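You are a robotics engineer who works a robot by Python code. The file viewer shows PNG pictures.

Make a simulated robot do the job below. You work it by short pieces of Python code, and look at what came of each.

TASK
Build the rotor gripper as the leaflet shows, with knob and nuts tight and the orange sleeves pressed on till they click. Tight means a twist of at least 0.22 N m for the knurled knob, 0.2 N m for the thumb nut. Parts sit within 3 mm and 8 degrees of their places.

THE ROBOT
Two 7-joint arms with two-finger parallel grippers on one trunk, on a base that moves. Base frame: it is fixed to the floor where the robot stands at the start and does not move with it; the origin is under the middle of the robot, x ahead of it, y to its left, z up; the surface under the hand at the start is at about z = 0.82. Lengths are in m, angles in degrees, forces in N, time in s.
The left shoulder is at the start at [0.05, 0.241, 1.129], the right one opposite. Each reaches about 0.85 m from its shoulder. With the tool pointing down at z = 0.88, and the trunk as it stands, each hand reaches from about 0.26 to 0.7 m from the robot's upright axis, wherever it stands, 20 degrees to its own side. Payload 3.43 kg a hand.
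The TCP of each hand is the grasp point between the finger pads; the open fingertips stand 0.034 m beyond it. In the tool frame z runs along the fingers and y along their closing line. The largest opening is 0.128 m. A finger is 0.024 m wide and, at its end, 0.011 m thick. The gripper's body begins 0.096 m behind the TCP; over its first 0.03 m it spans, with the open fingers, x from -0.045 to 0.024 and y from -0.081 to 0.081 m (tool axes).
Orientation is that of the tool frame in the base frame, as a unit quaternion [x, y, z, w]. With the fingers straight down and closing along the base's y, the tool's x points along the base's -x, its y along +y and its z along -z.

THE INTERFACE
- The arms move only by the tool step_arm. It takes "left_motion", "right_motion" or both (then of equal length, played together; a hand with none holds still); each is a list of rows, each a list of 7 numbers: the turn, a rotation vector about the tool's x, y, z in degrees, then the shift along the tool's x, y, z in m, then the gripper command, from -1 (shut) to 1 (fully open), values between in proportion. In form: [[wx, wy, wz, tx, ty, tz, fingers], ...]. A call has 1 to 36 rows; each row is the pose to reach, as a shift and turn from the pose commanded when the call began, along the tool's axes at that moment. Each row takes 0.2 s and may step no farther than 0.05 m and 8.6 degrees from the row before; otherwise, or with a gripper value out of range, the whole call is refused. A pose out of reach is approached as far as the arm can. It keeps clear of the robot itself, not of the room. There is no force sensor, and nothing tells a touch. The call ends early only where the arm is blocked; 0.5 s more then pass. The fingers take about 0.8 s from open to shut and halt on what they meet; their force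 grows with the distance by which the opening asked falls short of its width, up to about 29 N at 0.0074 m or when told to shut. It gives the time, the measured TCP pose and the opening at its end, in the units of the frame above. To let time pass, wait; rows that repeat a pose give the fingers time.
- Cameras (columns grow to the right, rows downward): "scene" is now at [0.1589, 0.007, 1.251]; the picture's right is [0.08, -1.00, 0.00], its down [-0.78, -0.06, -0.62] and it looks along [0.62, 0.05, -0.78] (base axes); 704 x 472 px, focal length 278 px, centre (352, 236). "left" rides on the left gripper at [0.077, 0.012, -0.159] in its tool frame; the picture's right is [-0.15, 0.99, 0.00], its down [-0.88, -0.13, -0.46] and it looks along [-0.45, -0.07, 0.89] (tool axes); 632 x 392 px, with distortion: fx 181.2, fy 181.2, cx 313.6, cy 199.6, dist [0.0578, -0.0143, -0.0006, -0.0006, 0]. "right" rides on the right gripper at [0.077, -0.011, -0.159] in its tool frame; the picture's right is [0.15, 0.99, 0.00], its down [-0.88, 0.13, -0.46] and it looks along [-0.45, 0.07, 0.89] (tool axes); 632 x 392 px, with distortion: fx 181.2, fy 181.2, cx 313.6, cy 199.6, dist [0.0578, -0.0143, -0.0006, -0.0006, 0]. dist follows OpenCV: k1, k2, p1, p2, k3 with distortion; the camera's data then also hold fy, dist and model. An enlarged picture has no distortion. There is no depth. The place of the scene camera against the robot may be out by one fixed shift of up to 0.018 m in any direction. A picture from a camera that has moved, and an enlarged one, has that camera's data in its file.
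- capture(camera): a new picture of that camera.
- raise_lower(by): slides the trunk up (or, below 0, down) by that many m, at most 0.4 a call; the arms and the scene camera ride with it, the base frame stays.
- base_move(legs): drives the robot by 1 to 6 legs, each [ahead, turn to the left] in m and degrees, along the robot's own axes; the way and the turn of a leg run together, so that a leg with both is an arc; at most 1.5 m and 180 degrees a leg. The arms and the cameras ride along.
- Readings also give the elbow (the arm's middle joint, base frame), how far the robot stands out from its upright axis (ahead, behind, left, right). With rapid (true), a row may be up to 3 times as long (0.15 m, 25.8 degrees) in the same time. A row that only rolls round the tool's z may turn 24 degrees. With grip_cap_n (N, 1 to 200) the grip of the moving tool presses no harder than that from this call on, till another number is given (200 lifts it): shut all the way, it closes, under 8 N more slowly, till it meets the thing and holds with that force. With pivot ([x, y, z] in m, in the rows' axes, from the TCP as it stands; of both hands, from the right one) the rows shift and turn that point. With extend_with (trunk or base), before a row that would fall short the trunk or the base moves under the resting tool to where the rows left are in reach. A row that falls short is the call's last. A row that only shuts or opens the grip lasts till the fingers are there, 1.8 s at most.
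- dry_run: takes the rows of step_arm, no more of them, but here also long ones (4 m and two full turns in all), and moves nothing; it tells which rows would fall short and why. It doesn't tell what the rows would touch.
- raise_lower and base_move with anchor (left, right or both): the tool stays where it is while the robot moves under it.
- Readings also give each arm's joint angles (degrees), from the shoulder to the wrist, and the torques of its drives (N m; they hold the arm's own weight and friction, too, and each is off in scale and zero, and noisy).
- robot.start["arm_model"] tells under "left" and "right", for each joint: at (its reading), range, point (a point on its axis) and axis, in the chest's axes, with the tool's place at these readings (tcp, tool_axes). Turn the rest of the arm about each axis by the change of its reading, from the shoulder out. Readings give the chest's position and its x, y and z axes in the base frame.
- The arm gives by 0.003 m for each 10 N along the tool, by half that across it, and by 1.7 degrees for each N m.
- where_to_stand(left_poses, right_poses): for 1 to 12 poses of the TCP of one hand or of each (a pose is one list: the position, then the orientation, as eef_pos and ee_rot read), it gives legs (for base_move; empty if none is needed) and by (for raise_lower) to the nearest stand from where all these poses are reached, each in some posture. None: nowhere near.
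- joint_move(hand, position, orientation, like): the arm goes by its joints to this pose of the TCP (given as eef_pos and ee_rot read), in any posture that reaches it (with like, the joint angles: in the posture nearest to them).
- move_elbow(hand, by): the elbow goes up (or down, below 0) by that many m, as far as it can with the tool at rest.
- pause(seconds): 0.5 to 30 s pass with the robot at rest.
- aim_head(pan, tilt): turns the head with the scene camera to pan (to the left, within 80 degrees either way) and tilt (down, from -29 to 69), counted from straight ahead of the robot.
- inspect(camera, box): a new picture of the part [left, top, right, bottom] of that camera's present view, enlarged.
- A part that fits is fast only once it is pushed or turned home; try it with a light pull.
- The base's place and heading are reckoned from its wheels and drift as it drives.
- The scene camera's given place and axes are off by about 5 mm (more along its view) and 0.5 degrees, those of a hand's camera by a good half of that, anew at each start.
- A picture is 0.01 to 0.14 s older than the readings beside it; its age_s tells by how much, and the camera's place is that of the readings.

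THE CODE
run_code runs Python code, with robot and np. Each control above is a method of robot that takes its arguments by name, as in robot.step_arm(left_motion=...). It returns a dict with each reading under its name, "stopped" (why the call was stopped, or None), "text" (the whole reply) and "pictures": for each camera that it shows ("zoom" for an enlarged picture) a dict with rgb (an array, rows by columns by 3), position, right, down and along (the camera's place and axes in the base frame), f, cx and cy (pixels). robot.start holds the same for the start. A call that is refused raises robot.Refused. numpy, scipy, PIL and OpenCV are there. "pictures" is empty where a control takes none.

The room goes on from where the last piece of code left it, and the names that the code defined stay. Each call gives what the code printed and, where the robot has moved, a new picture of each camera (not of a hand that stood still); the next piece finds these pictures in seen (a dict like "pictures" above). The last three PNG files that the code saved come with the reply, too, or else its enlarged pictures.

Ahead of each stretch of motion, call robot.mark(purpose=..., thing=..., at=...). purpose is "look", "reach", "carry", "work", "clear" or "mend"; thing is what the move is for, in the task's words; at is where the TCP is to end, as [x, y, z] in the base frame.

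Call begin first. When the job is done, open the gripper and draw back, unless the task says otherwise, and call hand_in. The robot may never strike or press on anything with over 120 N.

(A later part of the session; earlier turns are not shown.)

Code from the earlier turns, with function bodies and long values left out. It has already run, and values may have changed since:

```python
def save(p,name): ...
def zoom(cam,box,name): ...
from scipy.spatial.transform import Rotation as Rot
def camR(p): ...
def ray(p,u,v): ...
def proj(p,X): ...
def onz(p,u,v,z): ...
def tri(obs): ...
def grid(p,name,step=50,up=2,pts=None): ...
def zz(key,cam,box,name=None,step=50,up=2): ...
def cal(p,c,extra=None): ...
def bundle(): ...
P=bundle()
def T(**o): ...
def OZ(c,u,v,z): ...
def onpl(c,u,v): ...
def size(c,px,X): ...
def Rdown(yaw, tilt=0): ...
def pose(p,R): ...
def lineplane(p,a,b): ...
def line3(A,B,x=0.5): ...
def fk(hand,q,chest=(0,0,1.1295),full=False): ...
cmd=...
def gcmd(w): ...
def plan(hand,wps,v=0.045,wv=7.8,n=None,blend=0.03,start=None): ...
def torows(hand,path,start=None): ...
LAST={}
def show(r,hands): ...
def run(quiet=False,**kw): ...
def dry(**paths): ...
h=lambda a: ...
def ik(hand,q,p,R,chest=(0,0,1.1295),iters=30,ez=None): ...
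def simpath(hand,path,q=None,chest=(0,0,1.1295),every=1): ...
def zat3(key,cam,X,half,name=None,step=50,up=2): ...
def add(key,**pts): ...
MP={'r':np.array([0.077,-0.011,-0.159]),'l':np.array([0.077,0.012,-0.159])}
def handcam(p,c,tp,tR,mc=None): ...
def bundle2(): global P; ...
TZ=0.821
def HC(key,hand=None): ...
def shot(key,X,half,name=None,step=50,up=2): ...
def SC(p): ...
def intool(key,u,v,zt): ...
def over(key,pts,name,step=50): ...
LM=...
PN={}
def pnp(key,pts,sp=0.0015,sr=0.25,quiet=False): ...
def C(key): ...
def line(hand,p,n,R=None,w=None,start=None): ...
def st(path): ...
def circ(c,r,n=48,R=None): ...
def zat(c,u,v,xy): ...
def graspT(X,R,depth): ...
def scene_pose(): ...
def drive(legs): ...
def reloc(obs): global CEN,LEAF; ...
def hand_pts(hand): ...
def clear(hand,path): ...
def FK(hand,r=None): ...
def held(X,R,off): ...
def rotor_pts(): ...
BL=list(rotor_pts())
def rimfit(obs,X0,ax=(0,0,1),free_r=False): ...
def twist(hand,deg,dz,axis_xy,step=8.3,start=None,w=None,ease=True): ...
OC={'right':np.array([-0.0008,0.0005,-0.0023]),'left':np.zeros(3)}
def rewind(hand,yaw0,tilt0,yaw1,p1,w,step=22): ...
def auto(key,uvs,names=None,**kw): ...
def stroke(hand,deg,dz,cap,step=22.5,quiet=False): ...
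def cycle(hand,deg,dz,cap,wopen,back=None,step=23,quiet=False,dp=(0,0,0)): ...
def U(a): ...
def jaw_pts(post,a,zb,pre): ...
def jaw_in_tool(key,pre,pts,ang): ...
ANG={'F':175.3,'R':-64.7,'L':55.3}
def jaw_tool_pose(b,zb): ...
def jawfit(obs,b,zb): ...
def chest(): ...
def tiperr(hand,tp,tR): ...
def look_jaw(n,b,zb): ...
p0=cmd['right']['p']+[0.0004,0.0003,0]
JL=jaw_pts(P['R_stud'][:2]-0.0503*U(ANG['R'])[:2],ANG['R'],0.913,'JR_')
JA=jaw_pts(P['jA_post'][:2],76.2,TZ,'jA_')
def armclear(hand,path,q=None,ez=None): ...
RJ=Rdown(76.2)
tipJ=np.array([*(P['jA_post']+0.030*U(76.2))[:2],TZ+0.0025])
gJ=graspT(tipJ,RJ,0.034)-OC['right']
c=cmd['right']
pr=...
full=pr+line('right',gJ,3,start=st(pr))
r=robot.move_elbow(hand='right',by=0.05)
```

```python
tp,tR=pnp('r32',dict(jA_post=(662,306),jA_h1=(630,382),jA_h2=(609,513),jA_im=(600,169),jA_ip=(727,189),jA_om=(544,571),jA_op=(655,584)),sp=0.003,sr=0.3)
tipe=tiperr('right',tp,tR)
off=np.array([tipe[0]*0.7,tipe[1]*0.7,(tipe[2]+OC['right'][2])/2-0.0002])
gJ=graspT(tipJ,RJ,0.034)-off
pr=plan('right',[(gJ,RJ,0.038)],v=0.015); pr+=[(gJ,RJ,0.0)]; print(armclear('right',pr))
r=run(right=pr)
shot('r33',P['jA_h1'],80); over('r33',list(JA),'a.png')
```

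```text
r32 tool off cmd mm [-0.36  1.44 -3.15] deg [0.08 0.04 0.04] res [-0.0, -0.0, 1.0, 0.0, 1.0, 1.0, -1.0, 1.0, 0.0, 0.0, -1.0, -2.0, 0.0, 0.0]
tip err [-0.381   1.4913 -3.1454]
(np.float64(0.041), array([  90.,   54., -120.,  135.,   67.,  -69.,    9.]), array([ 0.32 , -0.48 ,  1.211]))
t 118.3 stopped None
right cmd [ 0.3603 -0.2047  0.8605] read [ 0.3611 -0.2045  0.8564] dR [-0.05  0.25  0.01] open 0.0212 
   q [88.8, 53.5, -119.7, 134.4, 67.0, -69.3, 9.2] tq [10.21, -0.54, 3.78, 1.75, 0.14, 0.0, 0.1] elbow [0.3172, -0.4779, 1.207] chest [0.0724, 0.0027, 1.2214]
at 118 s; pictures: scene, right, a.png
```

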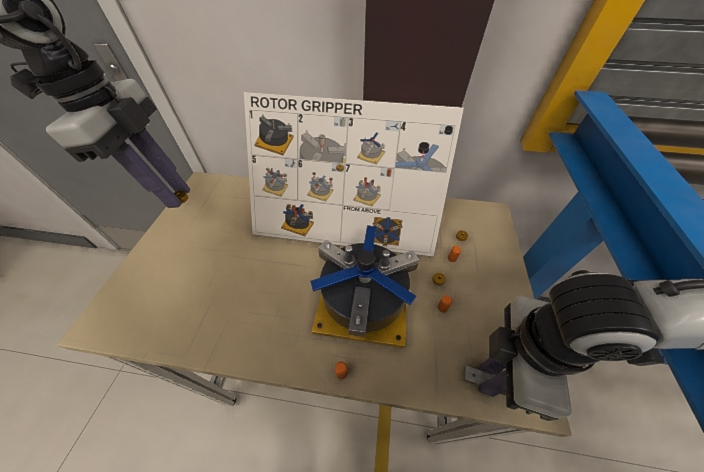

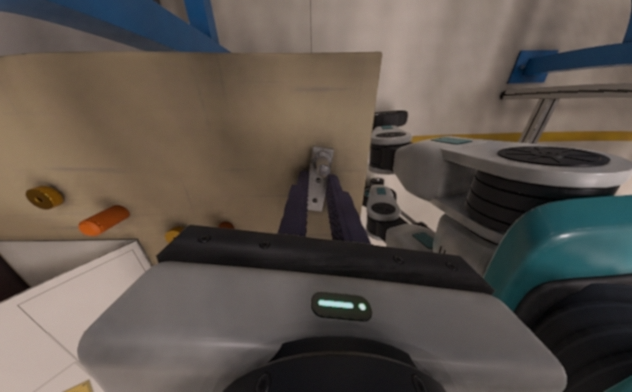

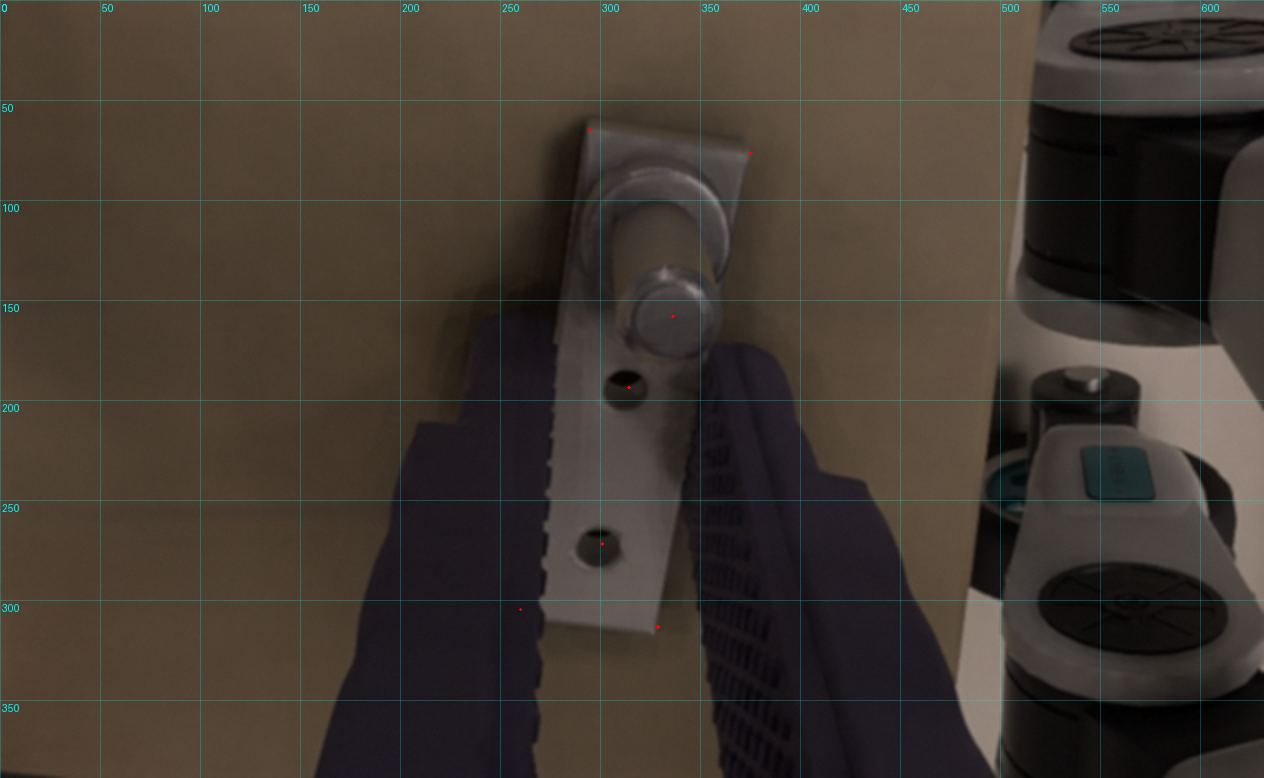

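```python
JT=jaw_in_tool('r33','jA_',dict(post=(671,320),h1=(625,390),h2=(597,548),im=(587,123),ip=(750,147),op=(654,634)),76.2); print(JT['h2'])
OC['right']=np.array([0.0,0.0008,-0.0025])
hp,hR=jaw_tool_pose('F',0.938); hp=hp-OC['right']; print(hp)
robot.mark(purpose='carry',thing='near jaw bar onto the front block',at=[float(hp[0]),float(hp[1]),float(hp[2]-0.025)])
c=cmd['right']
pr=plan('right',[(c['p']+[0.005,0.01,0.10],Rdown(88),None),([0.40,-0.07,1.005],Rdown(150),None),(hp+[-0.003,0,0.026],hR,None),(hp,hR,None)],blend=0.018,v=0.04,wv=8.2)
print(len(pr),clear('right',pr)); d=dry(right=pr); assert 'every row is in reach' in d['text']
r=run(right=pr)
look_jaw(34,'F',0.938)
```

```text
r33 tool off cmd mm [-0.55  1.8  -5.43] deg [0.39 0.07 0.17] res [-0.0, -1.0, -0.0, -1.0, 0.0, 1.0, -2.0, 0.0, 1.0, 2.0, 0.0, -0.0]
[-0.0194 -0.0006  0.0342]
[0.4293 0.0096 0.9746]
16 (np.float64(0.207), np.float64(0.056))
every row is in reach
t 121.9 stopped None
right cmd [0.4293 0.0096 0.9746] read [0.4298 0.0105 0.9698] dR [ 0.15 -0.09  0.29] open 0.0212 
   q [98.2, 11.7, -101.0, 106.2, 95.7, -79.0, -82.1] tq [13.8, 0.53, 5.91, -0.47, -0.07, 0.18, 0.19] elbow [0.4263, -0.2814, 1.2633] chest [0.0723, 0.0028, 1.2218]
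at 122 s; pictures: scene, right, a.png, b.png, c.png
```

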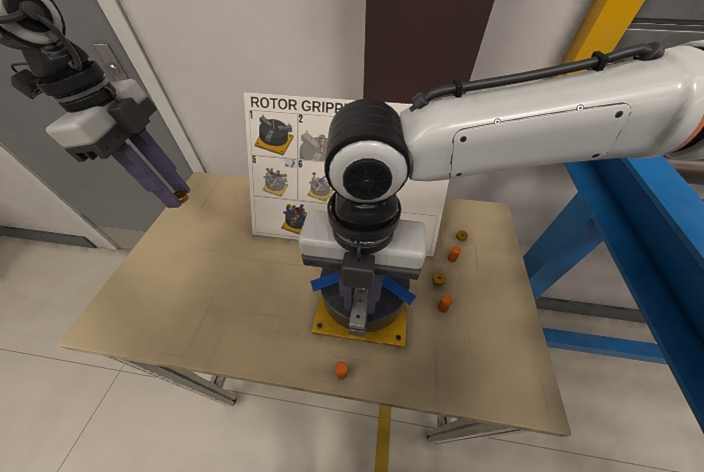

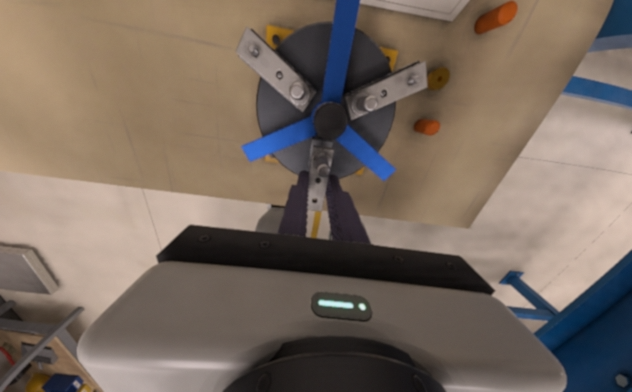

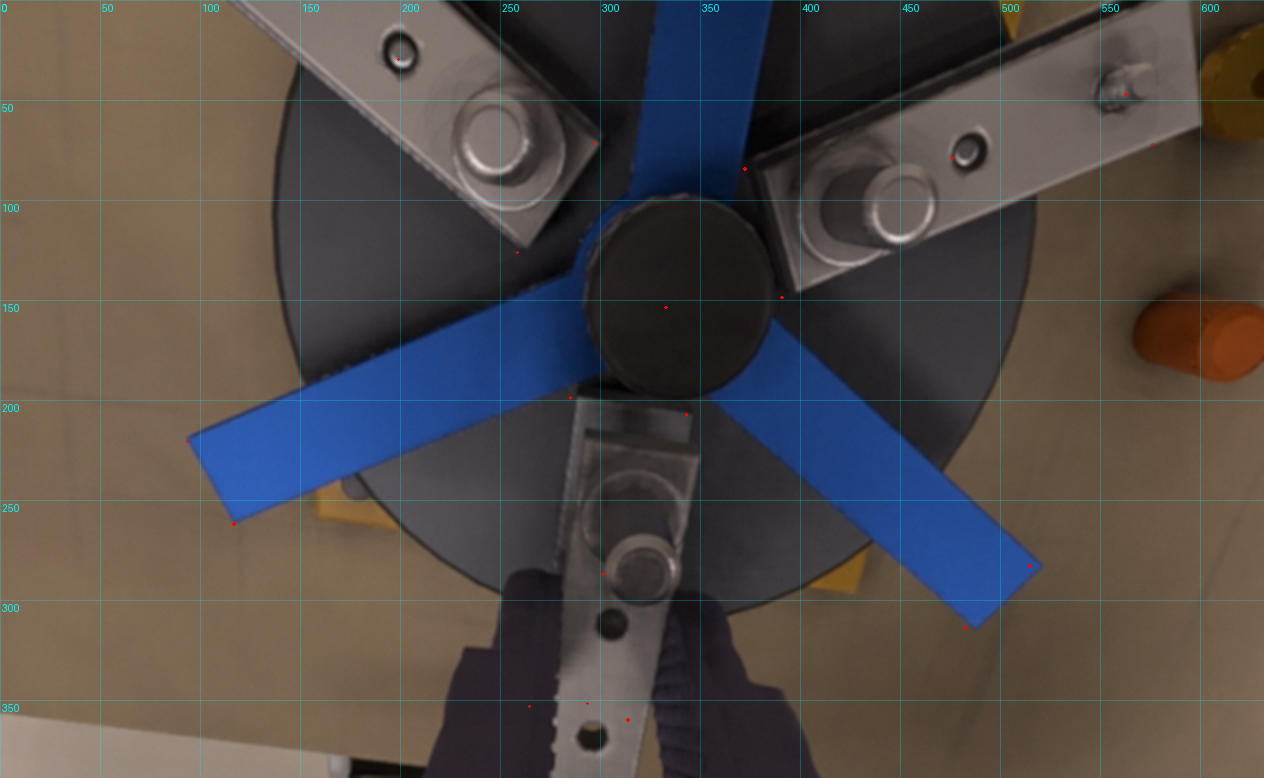

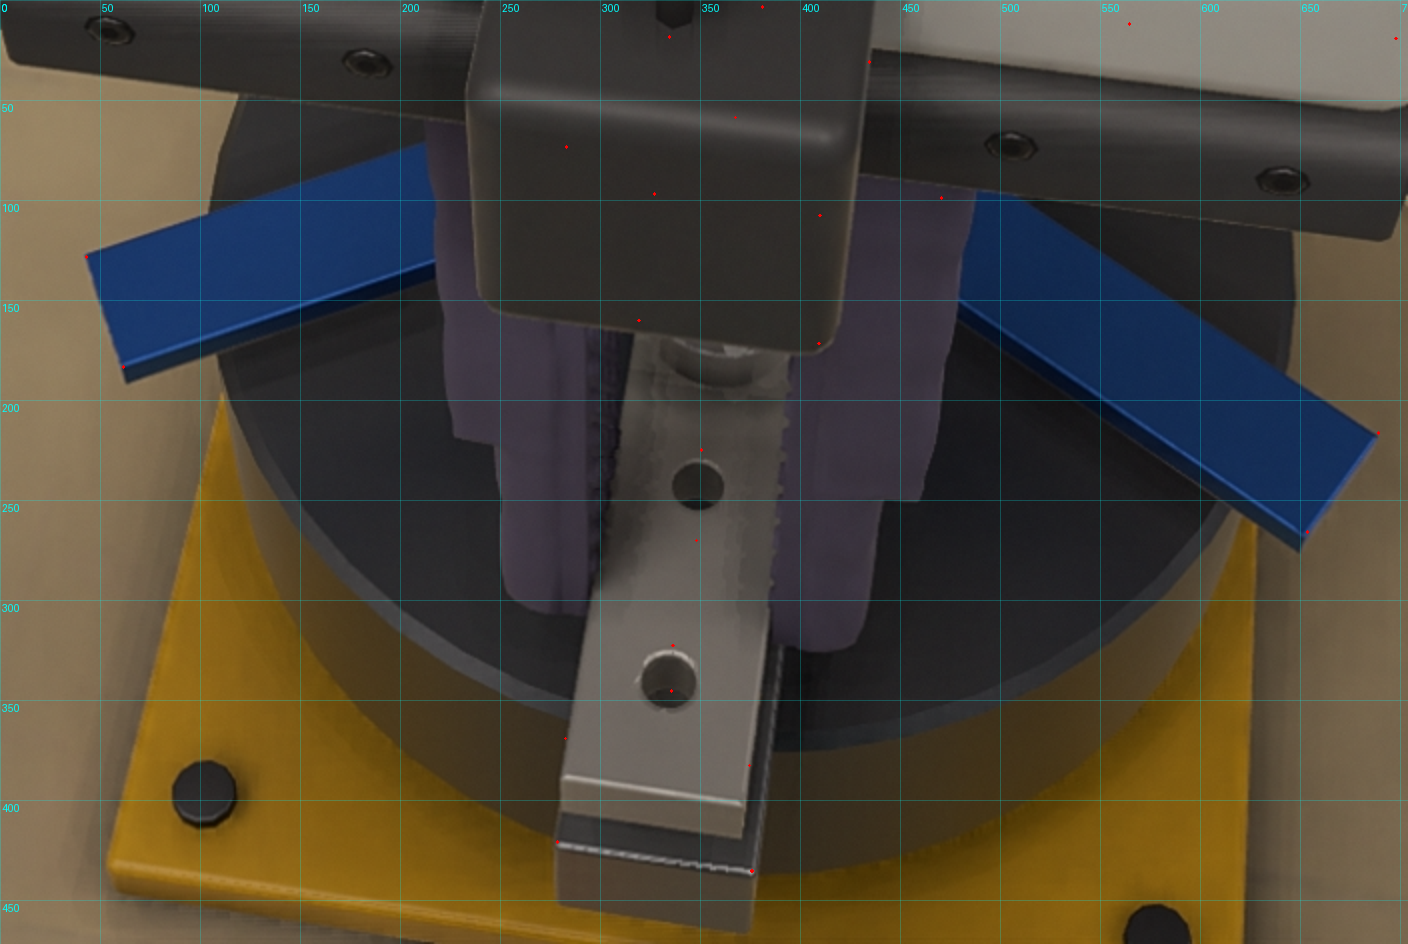

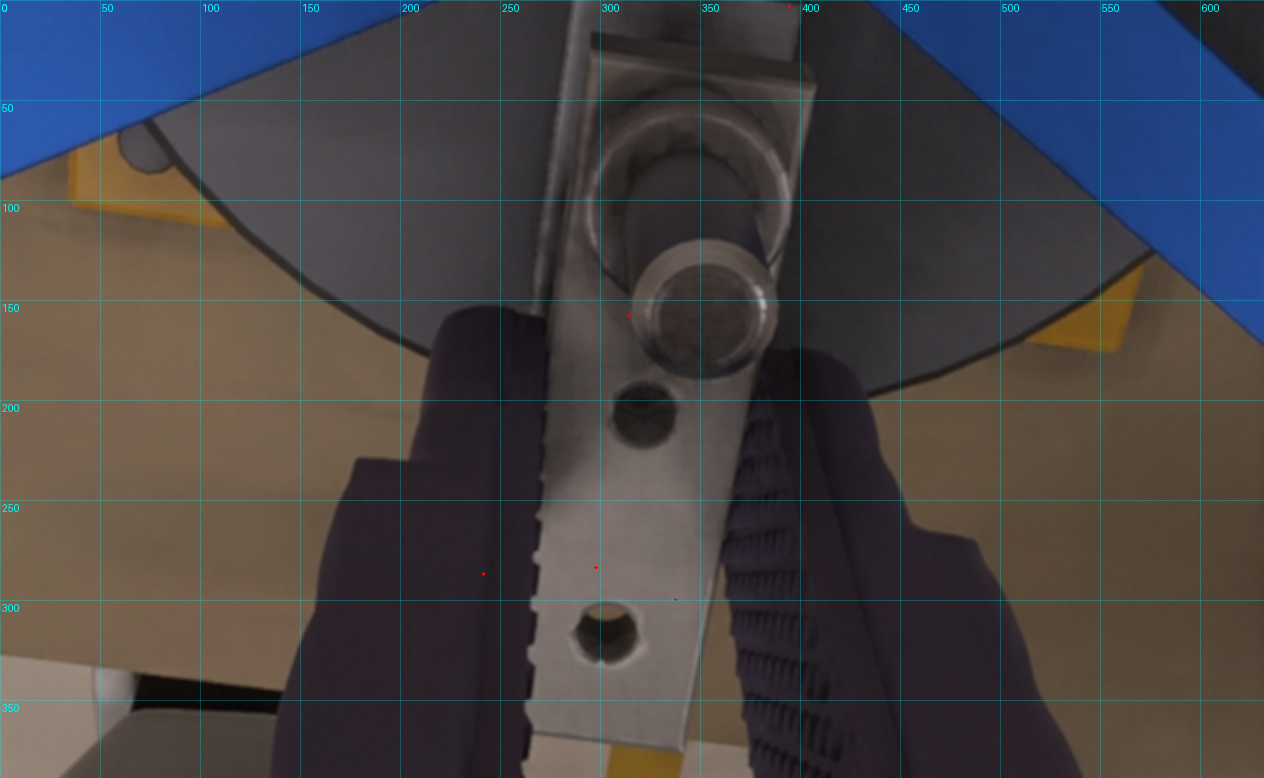

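```python
tp,tR=pnp('r34',dict(L_pin=(401,54),R_pin=(966,151),bl_am=(187,438),bl_ap=(234,522),bl_bp=(1043,565),bl_bm=(976,629),F_iL=(578,397),F_iR=(692,413),JL_post=(496,140),JR_post=(901,206),JL_ip=(527,247),JL_im=(599,143),JR_im=(796,291),JR_om=(1200,125)),sp=0.003,sr=0.4); PN['r34b']=PN['r34']
x,e2,e1=jawfit({'r34b':dict(post=(706,316),h1=(644,415),h2=(606,635),im=(591,54),ip=(816,87),op=(682,752)),'s34':dict(h1=(698,485),h2=(667,680),om=(563,776),op=(743,805))},'F',0.938)
print('by grip',(tp+tR.apply(JT['h2'])-P['F_stud'])*1000)
```

```text
r34 tool off cmd mm [-1.15  1.22 -3.12] deg [ 0.02 -0.06 -0.01] res [2.0, -3.0, -0.0, -0.0, 1.0, 1.0, 1.0, 1.0, 0.0, 1.0, 2.0, -0.0, -2.0, -1.0, 2.0, -0.0, -1.0, -1.0, -1.0, 3.0, -2.0, -1.0, -1.0, -1.0, 2.0, 0.0, -3.0, 2.0]
stud hole - stud top mm [-2.98  0.23 -0.07] pin hole - pin top [-2.99  0.13 12.77] roll,pitch,yaw [ 0.11 -0.54 -0.22] res [-0.0, -0.0, -1.0, 1.0, -1.0, -1.0, 0.0, 0.0, -0.0, 3.0, 0.0, -2.0, 0.0, 1.0, 2.0, 1.0, -1.0, -2.0, 2.0, -3.0, 0.0, -1.0]
by grip [-1.1162  0.4318  3.2808]
at 122 s; pictures: none, as the robot has not moved
```

```python
c=cmd['right']; pr=line('right',c['p']+[0.0008,0,0.0025],1); pr+=line('right',c['p']+[0.003,-0.0002,0.0025],2,R=Rot.from_euler('z',0.2,degrees=True)*c['R'],start=st(pr))
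r=run(right=pr); look_jaw(35,'F',0.9365)
```

```text
t 122.7 stopped None
right cmd [0.4323 0.0094 0.9771] read [0.4314 0.011  0.9736] dR [-0.43 -0.07 -0.08] open 0.0212 
   q [98.5, 11.5, -100.8, 105.5, 96.2, -79.7, -83.1] tq [14.11, 0.47, 6.14, -1.0, -0.04, 0.08, 0.09] elbow [0.4277, -0.2825, 1.264] chest [0.0724, 0.0027, 1.2217]
at 123 s; pictures: scene, a.png, b.png, c.png
```

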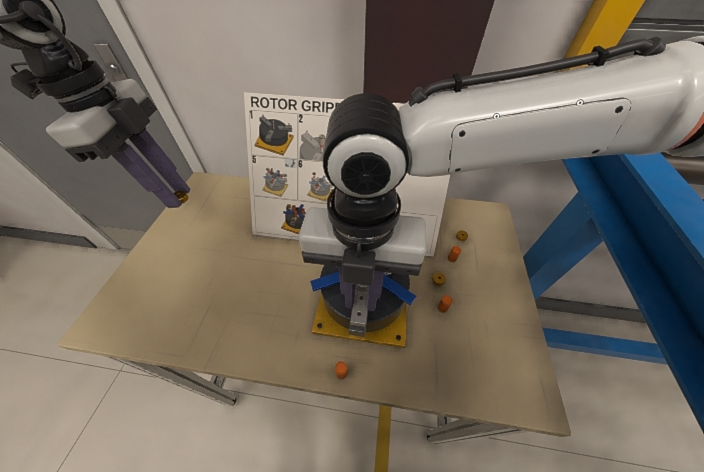

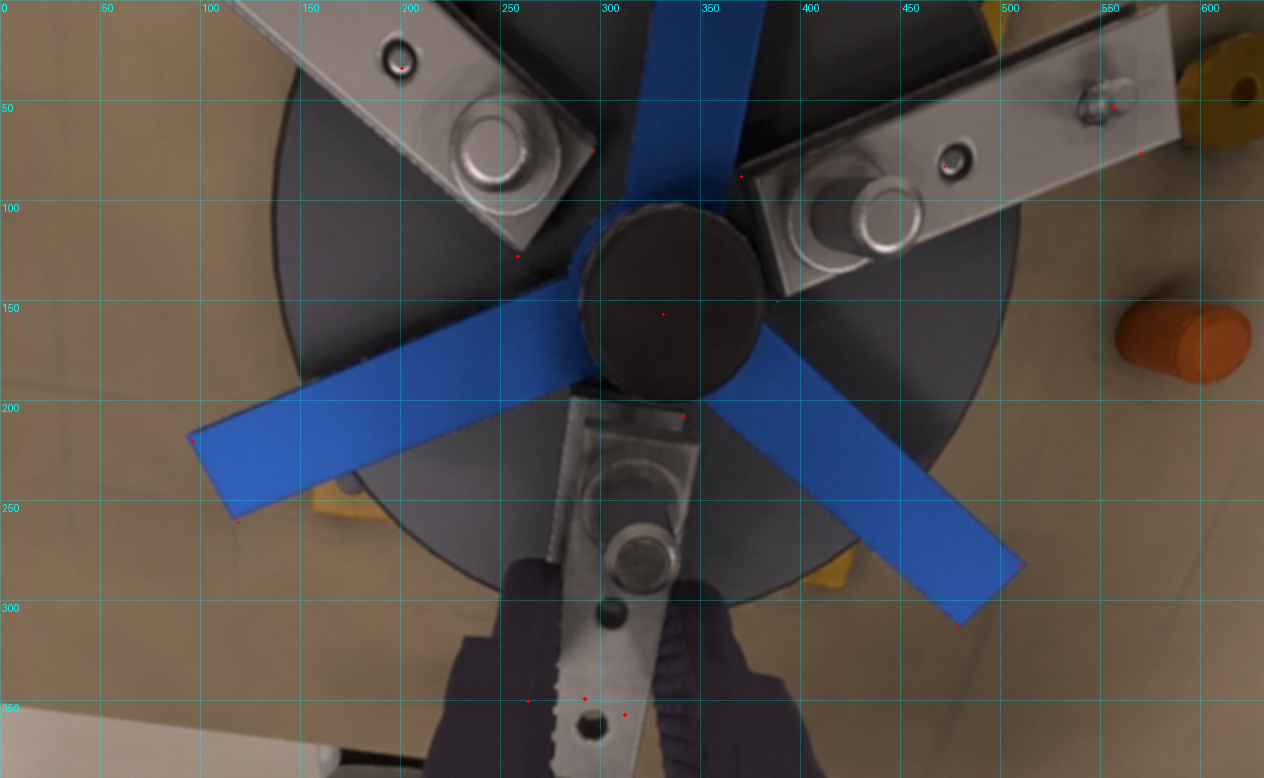

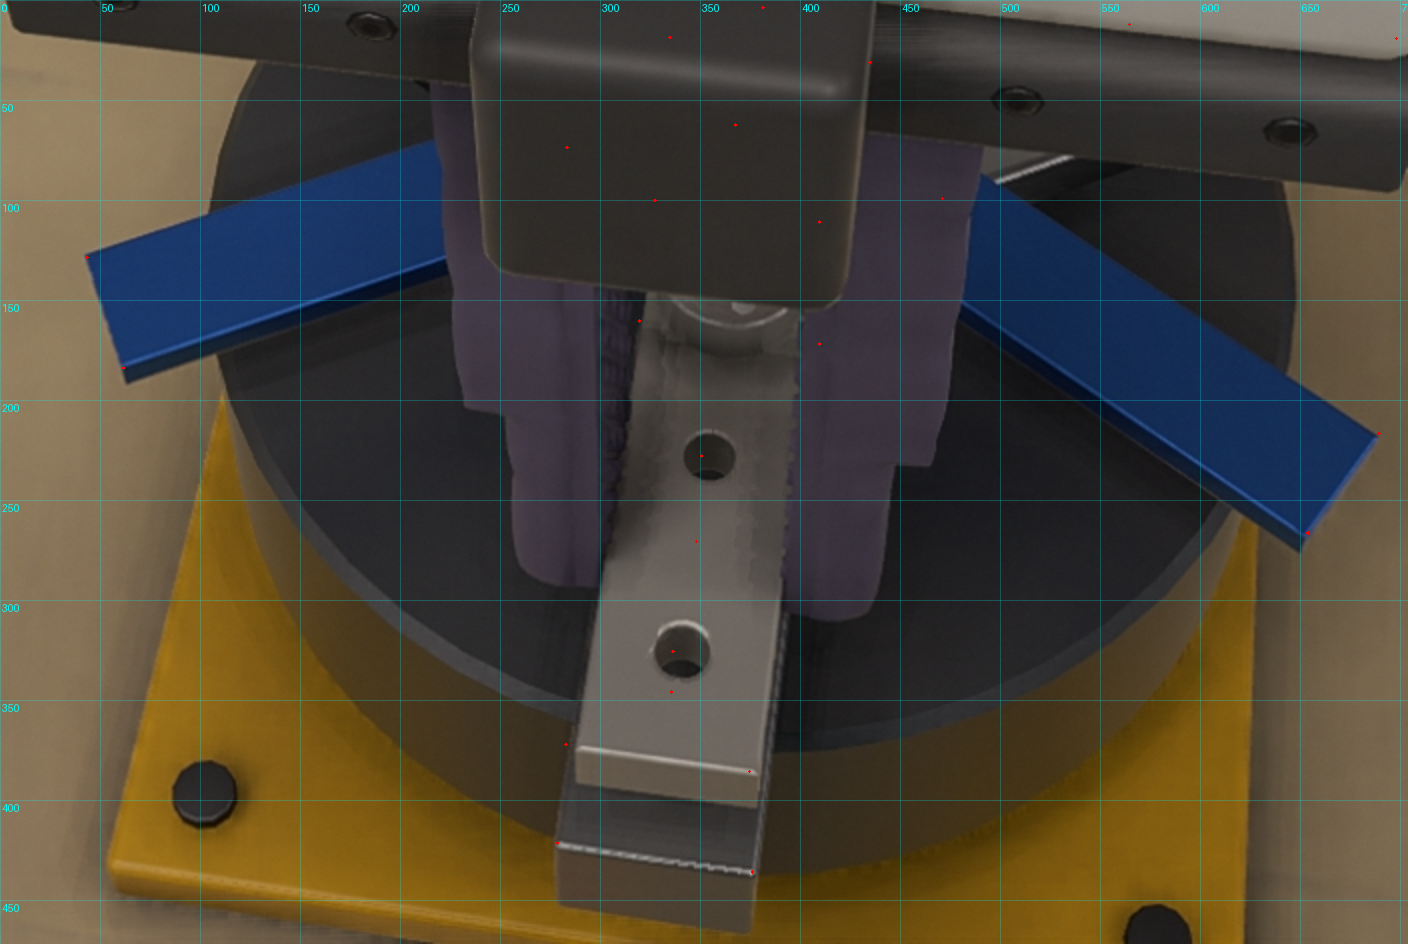

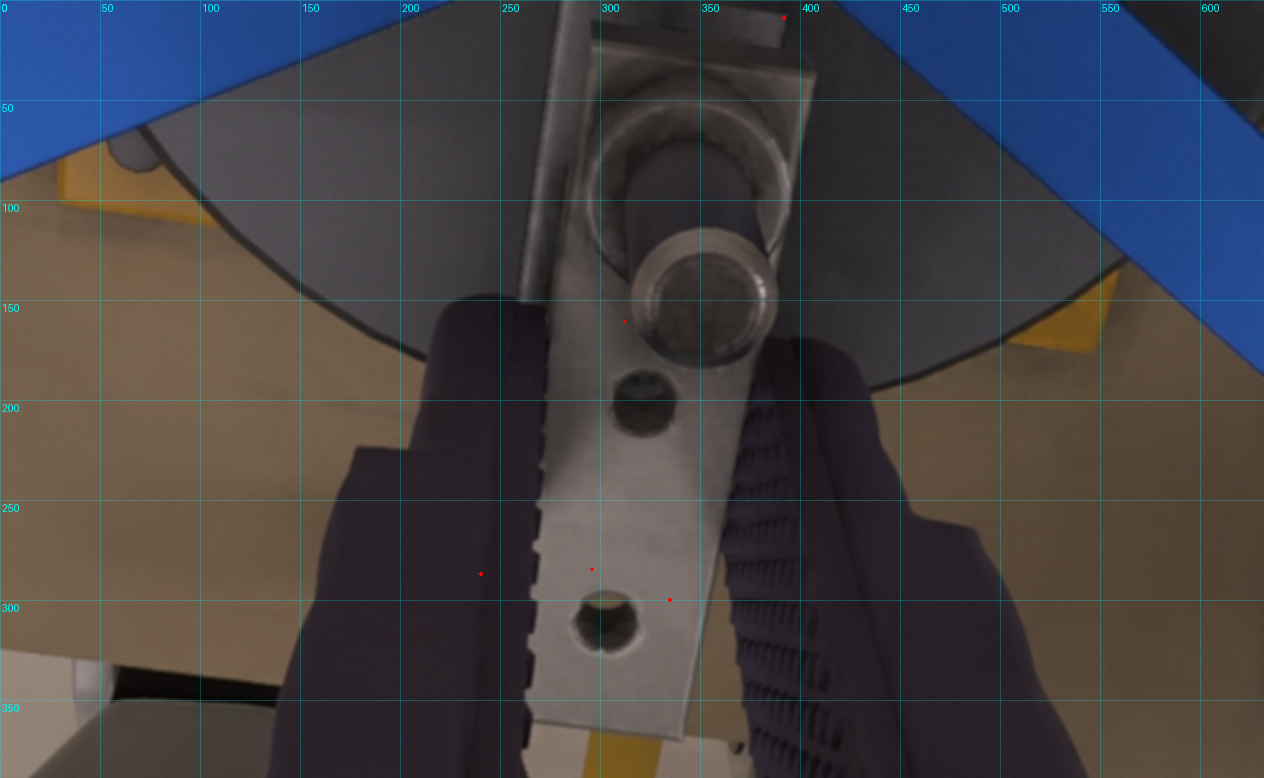

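```python
tp,tR=pnp('r35',dict(L_pin=(401,62),R_pin=(951,161),bl_am=(186,436),bl_ap=(233,519),bl_bp=(1025,564),bl_bm=(961,626),F_iL=(572,398),F_iR=(685,413),JL_post=(494,148),JR_post=(888,217),JL_ip=(522,250),JL_im=(595,147),JR_im=(786,295),JR_om=(1180,137)),sp=0.003,sr=0.4); PN['r35b']=PN['r35']
x,e2,e1=jawfit({'r35b':dict(post=(706,304),h1=(644,403),h2=(606,623),im=(591,42),ip=(816,75),op=(682,740)),'s35':dict(h1=(709,455),h2=(682,650),om=(578,746),op=(758,773))},'F',0.936)
```

```text
r35 tool off cmd mm [-1.54  0.41 -2.94] deg [-0.46 -0.22  0.24] res [0.0, -5.0, 0.0, -1.0, 1.0, 1.0, 1.0, 0.0, 2.0, 1.0, 2.0, -0.0, -2.0, -3.0, 1.0, -0.0, -1.0, -0.0, -1.0, 2.0, -1.0, -1.0, -2.0, 1.0, 1.0, 0.0, -5.0, 2.0]
stud hole - stud top mm [-0.1  -1.25  2.78] pin hole - pin top [-0.09 -1.13 15.72] roll,pitch,yaw [ 0.56 -0.29  0.26] res [0.0, -0.0, -1.0, 1.0, -1.0, -0.0, -0.0, -0.0, -0.0, 2.0, 0.0, -1.0, 1.0, 1.0, 1.0, 1.0, -2.0, -1.0, 2.0, -2.0, 1.0, -0.0]
at 123 s; pictures: none, as the robot has not moved
```

```python
p0=cmd['right']['p']+[0.0,0.0008,0]
pr=line('right',p0+[0,0,-0.001],1); pr+=line('right',p0+[0,0,-0.006],3,start=st(pr))
r=run(right=pr)
JL=jaw_pts(P['F_stud'][:2]-0.0503*U(ANG['F'])[:2],ANG['F'],0.931,'h_')
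shot('s36',P['F_pin']+[0,0,0.02],58); over('s36',LM+BL+list(JL.values()),'b.png')
shot('r36b',P['F_pin']+[0,0,0.015],58); over('r36b',LM,'c.png')
```

```text
t 124.0 stopped None
right cmd [0.4323 0.0102 0.9711] read [0.4317 0.0102 0.9679] dR [-0.31 -0.08 -0.08] open 0.0212 
   q [97.9, 11.4, -101.2, 105.4, 95.5, -79.2, -83.0] tq [13.74, -0.18, 6.06, -1.3, -0.01, -0.23, 0.08] elbow [0.43, -0.2852, 1.2613] chest [0.0724, 0.0028, 1.2217]
at 124 s; pictures: scene, right, b.png, c.png
```

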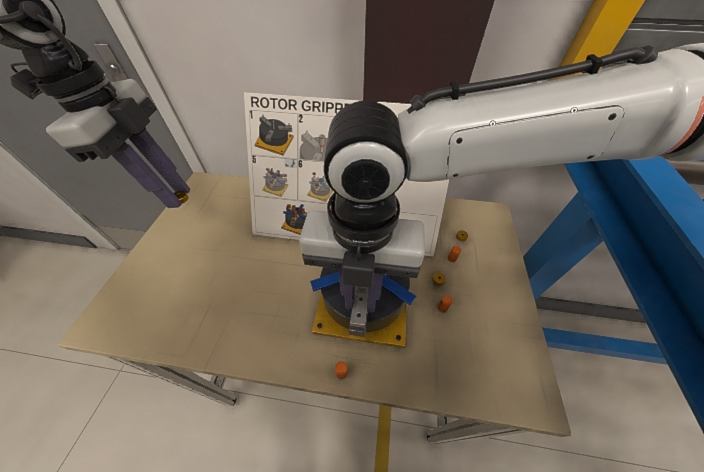

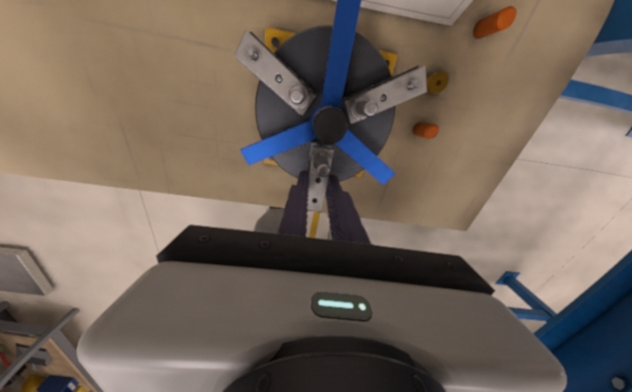

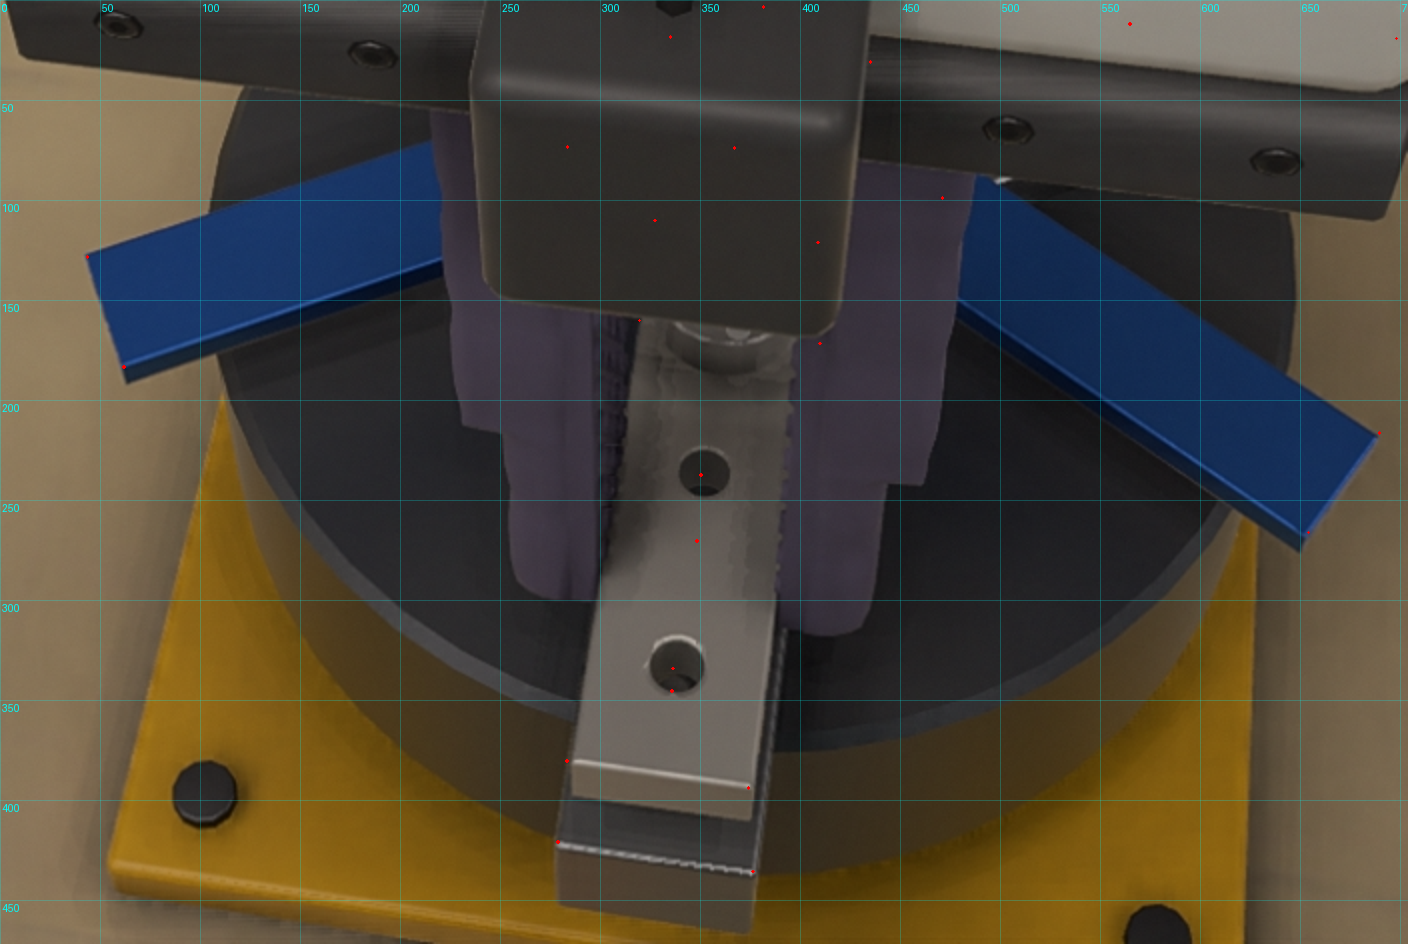

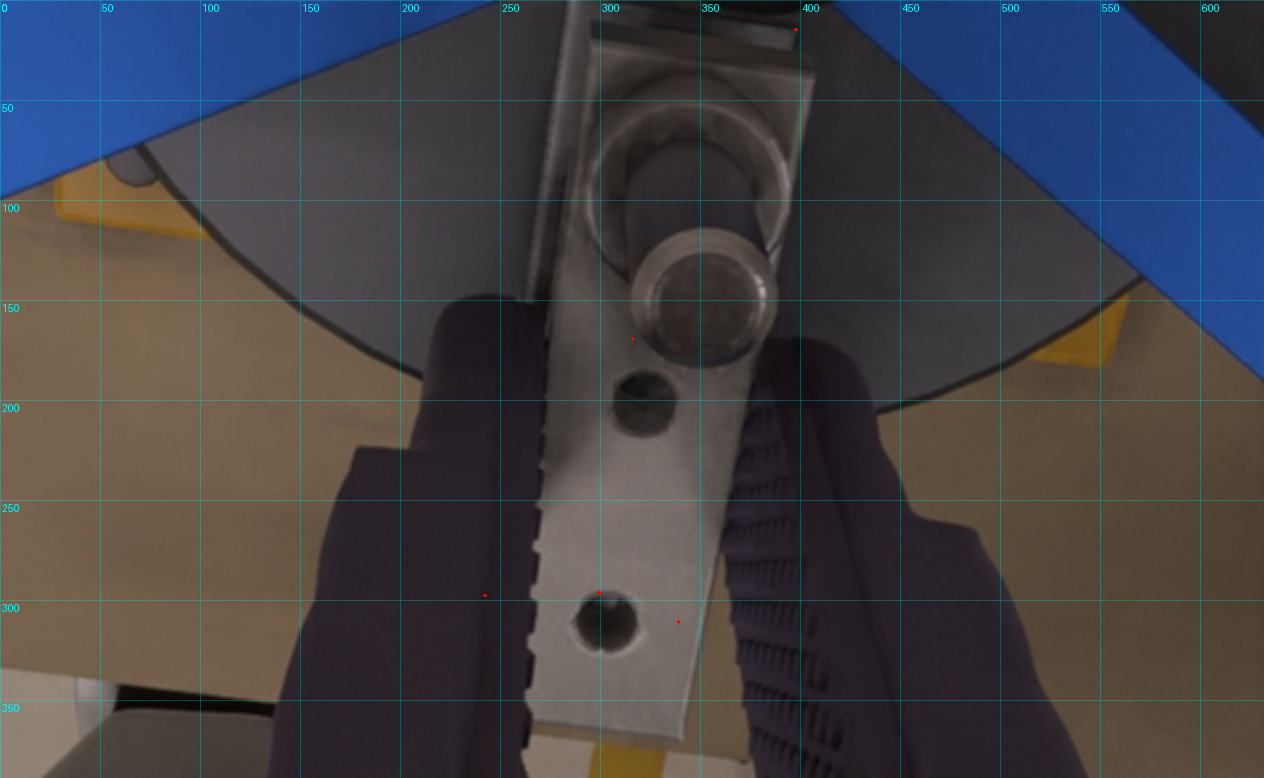

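```python
p0=cmd['right']['p']+[-0.0002,0.0004,0]
pr=line('right',p0+[0,0,-0.0005],1); pr+=line('right',p0+[0,0,-0.013],4,start=st(pr)); pr+=line('right',p0+[0,0,-0.0182],2,start=st(pr))
r=run(right=pr)
JL=jaw_pts(P['F_stud'][:2]-0.0503*U(ANG['F'])[:2],ANG['F'],0.913,'JF_')
shot('s37',P['F_pin']+[0,0,0.02],58); over('s37',LM+BL+list(JL.values()),'b.png')
shot('r37b',P['F_pin']+[0,0,0.0],58); over('r37b',LM,'c.png')
```

```text
t 125.7 stopped None
right cmd [0.4321 0.0106 0.9529] read [0.432  0.0111 0.9504] dR [-0.43 -0.07 -0.08] open 0.0212 
   q [96.1, 10.9, -102.6, 105.0, 93.3, -78.0, -82.6] tq [13.96, -0.27, 5.78, -0.24, -0.09, 0.07, 0.12] elbow [0.4315, -0.2808, 1.2491] chest [0.0723, 0.0027, 1.2217]
at 126 s; pictures: scene, right, b.png, c.png
```

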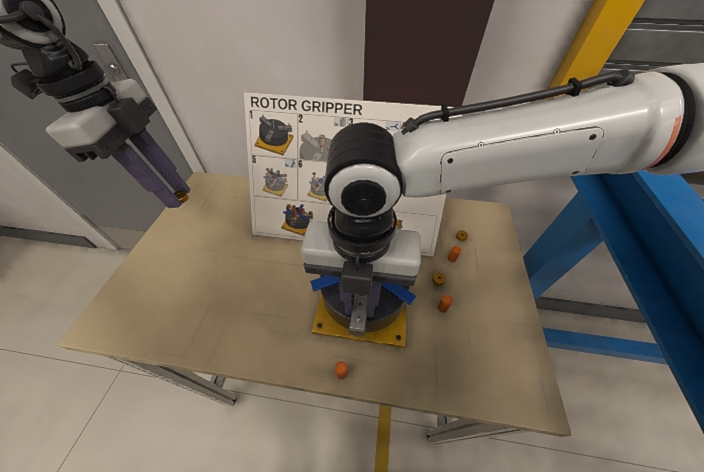

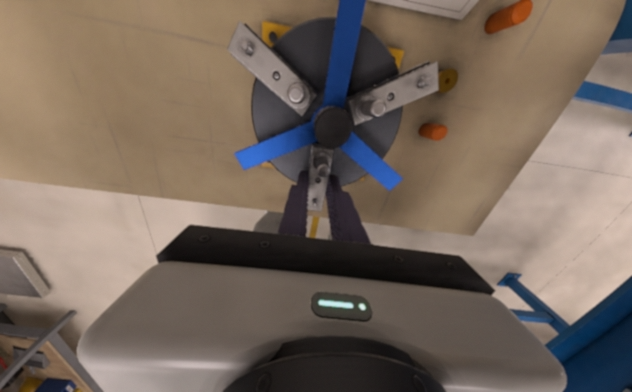

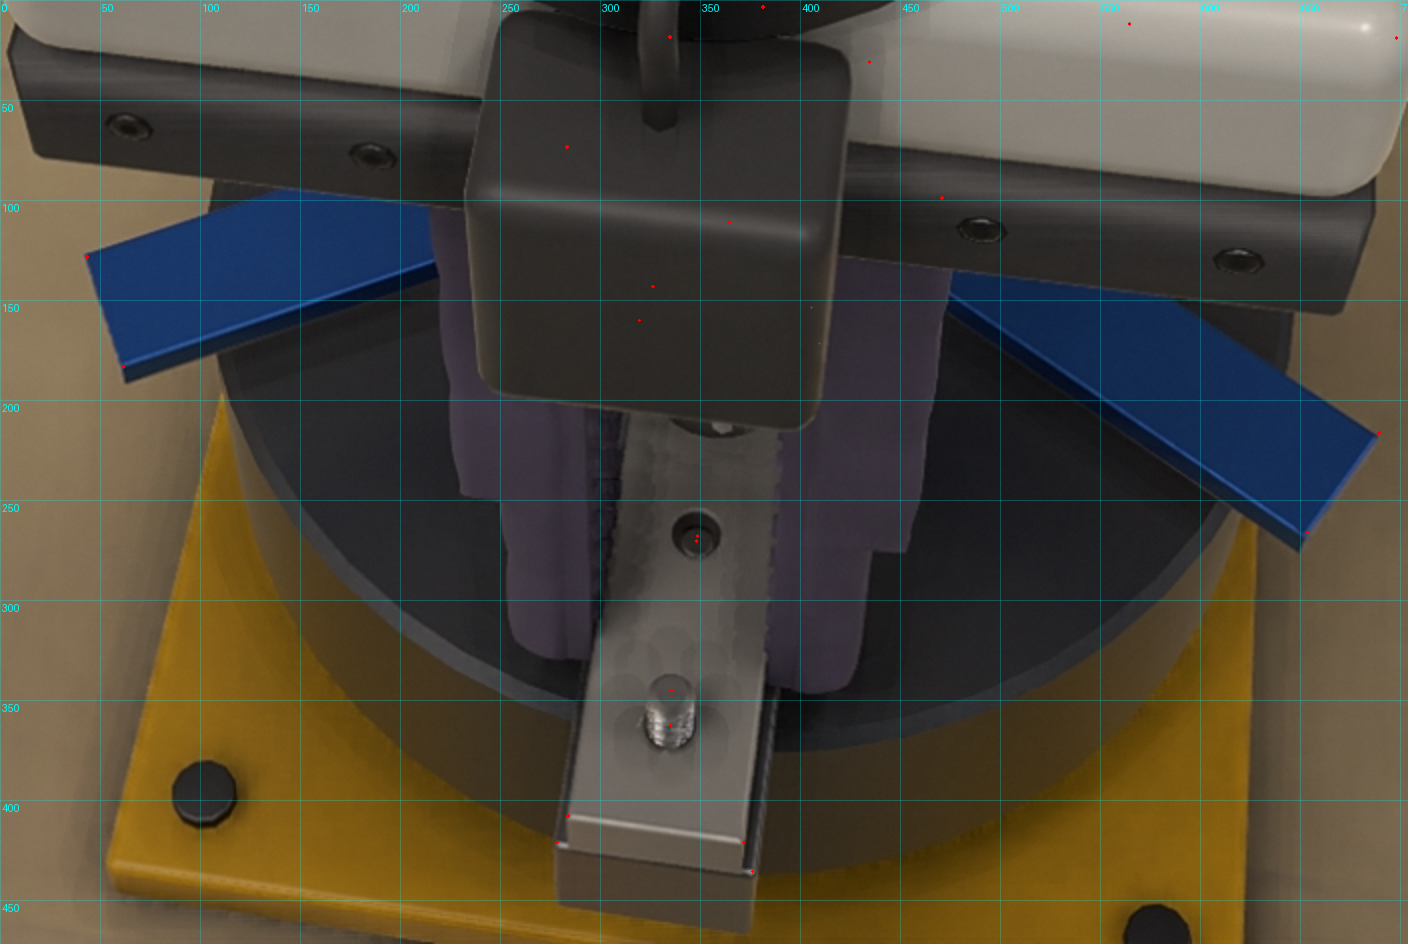

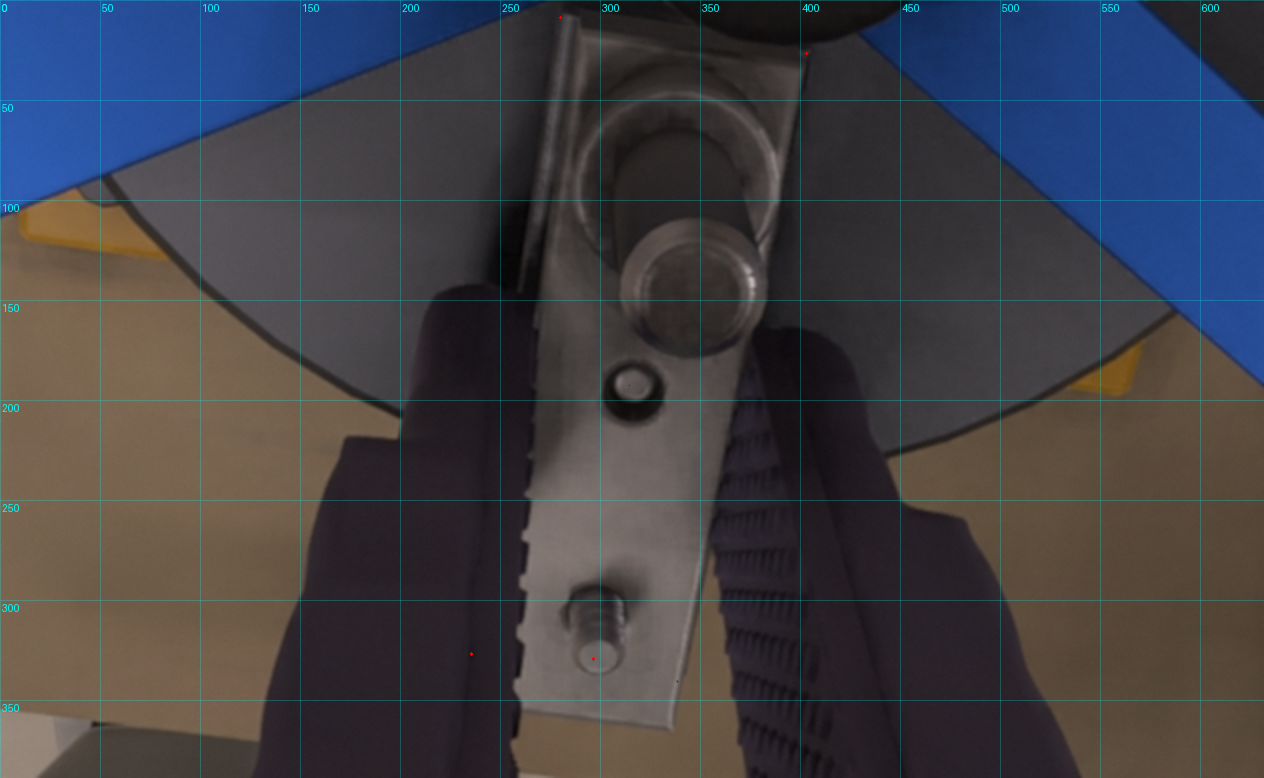

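```python
P.update(JL)
for hh in (0.012,0.0136):
    X=OZ('s31',1212,748,TZ+hh); pt=proj(C('s31'),circ(X,0.0128,360))*2; pb=proj(C('s31'),circ(X-[0,0,hh],0.0128,360))*2
    print(hh,X,pt[:,0].min(),pt[:,0].max(),pt[:,1].min(),pt[:,1].max(),pb[:,1].max())
def hand_pts(hand):
    g=[np.array([x,y,z]) for x in np.linspace(-0.028,0.028,5) for y in np.linspace(-0.078,0.078,13) for z in np.linspace(-0.165,-0.096,6)]
    g+=[np.array([-0.045,y,z]) for y in (-.02,0,.02) for z in np.linspace(-0.165,-0.096,6)]
    g+=[np.array([0.046*np.cos(a),0.046*np.sin(a),z]) for a in np.linspace(0,6.28,16) for z in np.linspace(-0.275,-0.165,8)]
    g+=[MP[hand[0]]+np.array([x,y,z]) for x in (-.025,.03) for y in (-.025,.025) for z in (-.04,.015)]
    g+=[np.array([x,y,z]) for x in (-.012,.012) for y in (-.045,.045) for z in np.linspace(-.096,.034,6)]
    return np.array(g)
for yaw in (45,60,75,85,100,115,130):
    print(yaw,clear('right',[(np.array([*P['nutB'][:2],z]),Rdown(yaw),0) for z in np.arange(0.857,1.0,0.01)]))
```

```text
0.012 [ 0.5473 -0.1496  0.833 ] 1135.4145450024657 1289.011711171383 683.1985531138566 814.6413835019284 849.4314968675367
0.0136 [ 0.5463 -0.1491  0.8346] 1135.16877167071 1289.2602084909377 682.9929645387615 814.8588321457064 854.3236877177796
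45 (np.float64(0.019), np.float64(0.073))
60 (np.float64(0.017), np.float64(0.066))
75 (np.float64(0.022), np.float64(0.066))
85 (np.float64(0.021), np.float64(0.071))
100 (np.float64(0.018), np.float64(0.071))
115 (np.float64(0.003), np.float64(0.078))
130 (np.float64(0.001), np.float64(0.092))
at 126 s; pictures: none, as the robot has not moved
```

```python
NH=0.012
P['nutA']=OZ('s31',1212,748,TZ+NH); P['nutB']=OZ('s21j',415,346,TZ+NH); print(P['nutA'],OZ('s21j',207,737,TZ+NH),P['nutB'])
RN=Rdown(85); gN=np.array([*P['nutB'][:2],TZ+0.003+0.034])-OC['right']
c=cmd['right']; pr=[(c['p'],c['R'],0.034)]
pr+=plan('right',[(c['p']+[0,0,0.065],None,0.038),([0.56,-0.2,1.015],Rdown(105),0.044),(gN+[-0.01,-0.005,0.10],RN,0.044),(gN+[0,0,0.045],RN,0.044)],blend=0.015,start=st(pr))
full=pr+line('right',gN,3,start=st(pr)); print(len(pr),clear('right',full),armclear('right',full)); d=dry(right=full)
assert 'every row is in reach' in d['text'] and min(clear('right',full))>0.015
robot.mark(purpose='reach',thing='thumb nut beside the leaflet',at=[float(x) for x in gN])
r=run(right=pr)
shot('r38',P['nutB']+[-0.03,0.01,0],80); over('r38',['nutB','slB','nutA','leafBR'],'a.png')
shot('s38',[0.49,0.0,0.93],75); over('s38',LM+BL+list(JL.values()),'b.png')
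```

```text
[ 0.5473 -0.1496  0.833 ] [ 0.5473 -0.1494  0.833 ] [ 0.6678 -0.2175  0.833 ]
18 (np.float64(0.023), np.float64(0.067)) (np.float64(0.065), array([  85.,   24., -108.,   55.,   98.,  -71.,  -54.]), array([ 0.413, -0.347,  1.19 ]))
every row is in reach
t 130.0 stopped None
right cmd [ 0.6678 -0.2183  0.9055] read [ 0.667  -0.2196  0.9031] dR [-0.15  0.17 -0.13] open 0.0432 
   q [89.2, 25.3, -106.5, 58.2, 98.4, -75.7, -53.2] tq [18.61, 0.11, 4.51, -0.82, -0.1, 0.1, 0.15] elbow [0.4101, -0.3577, 1.2117] chest [0.0723, 0.0027, 1.2208]
at 130 s; pictures: scene, right, a.png, b.png
```

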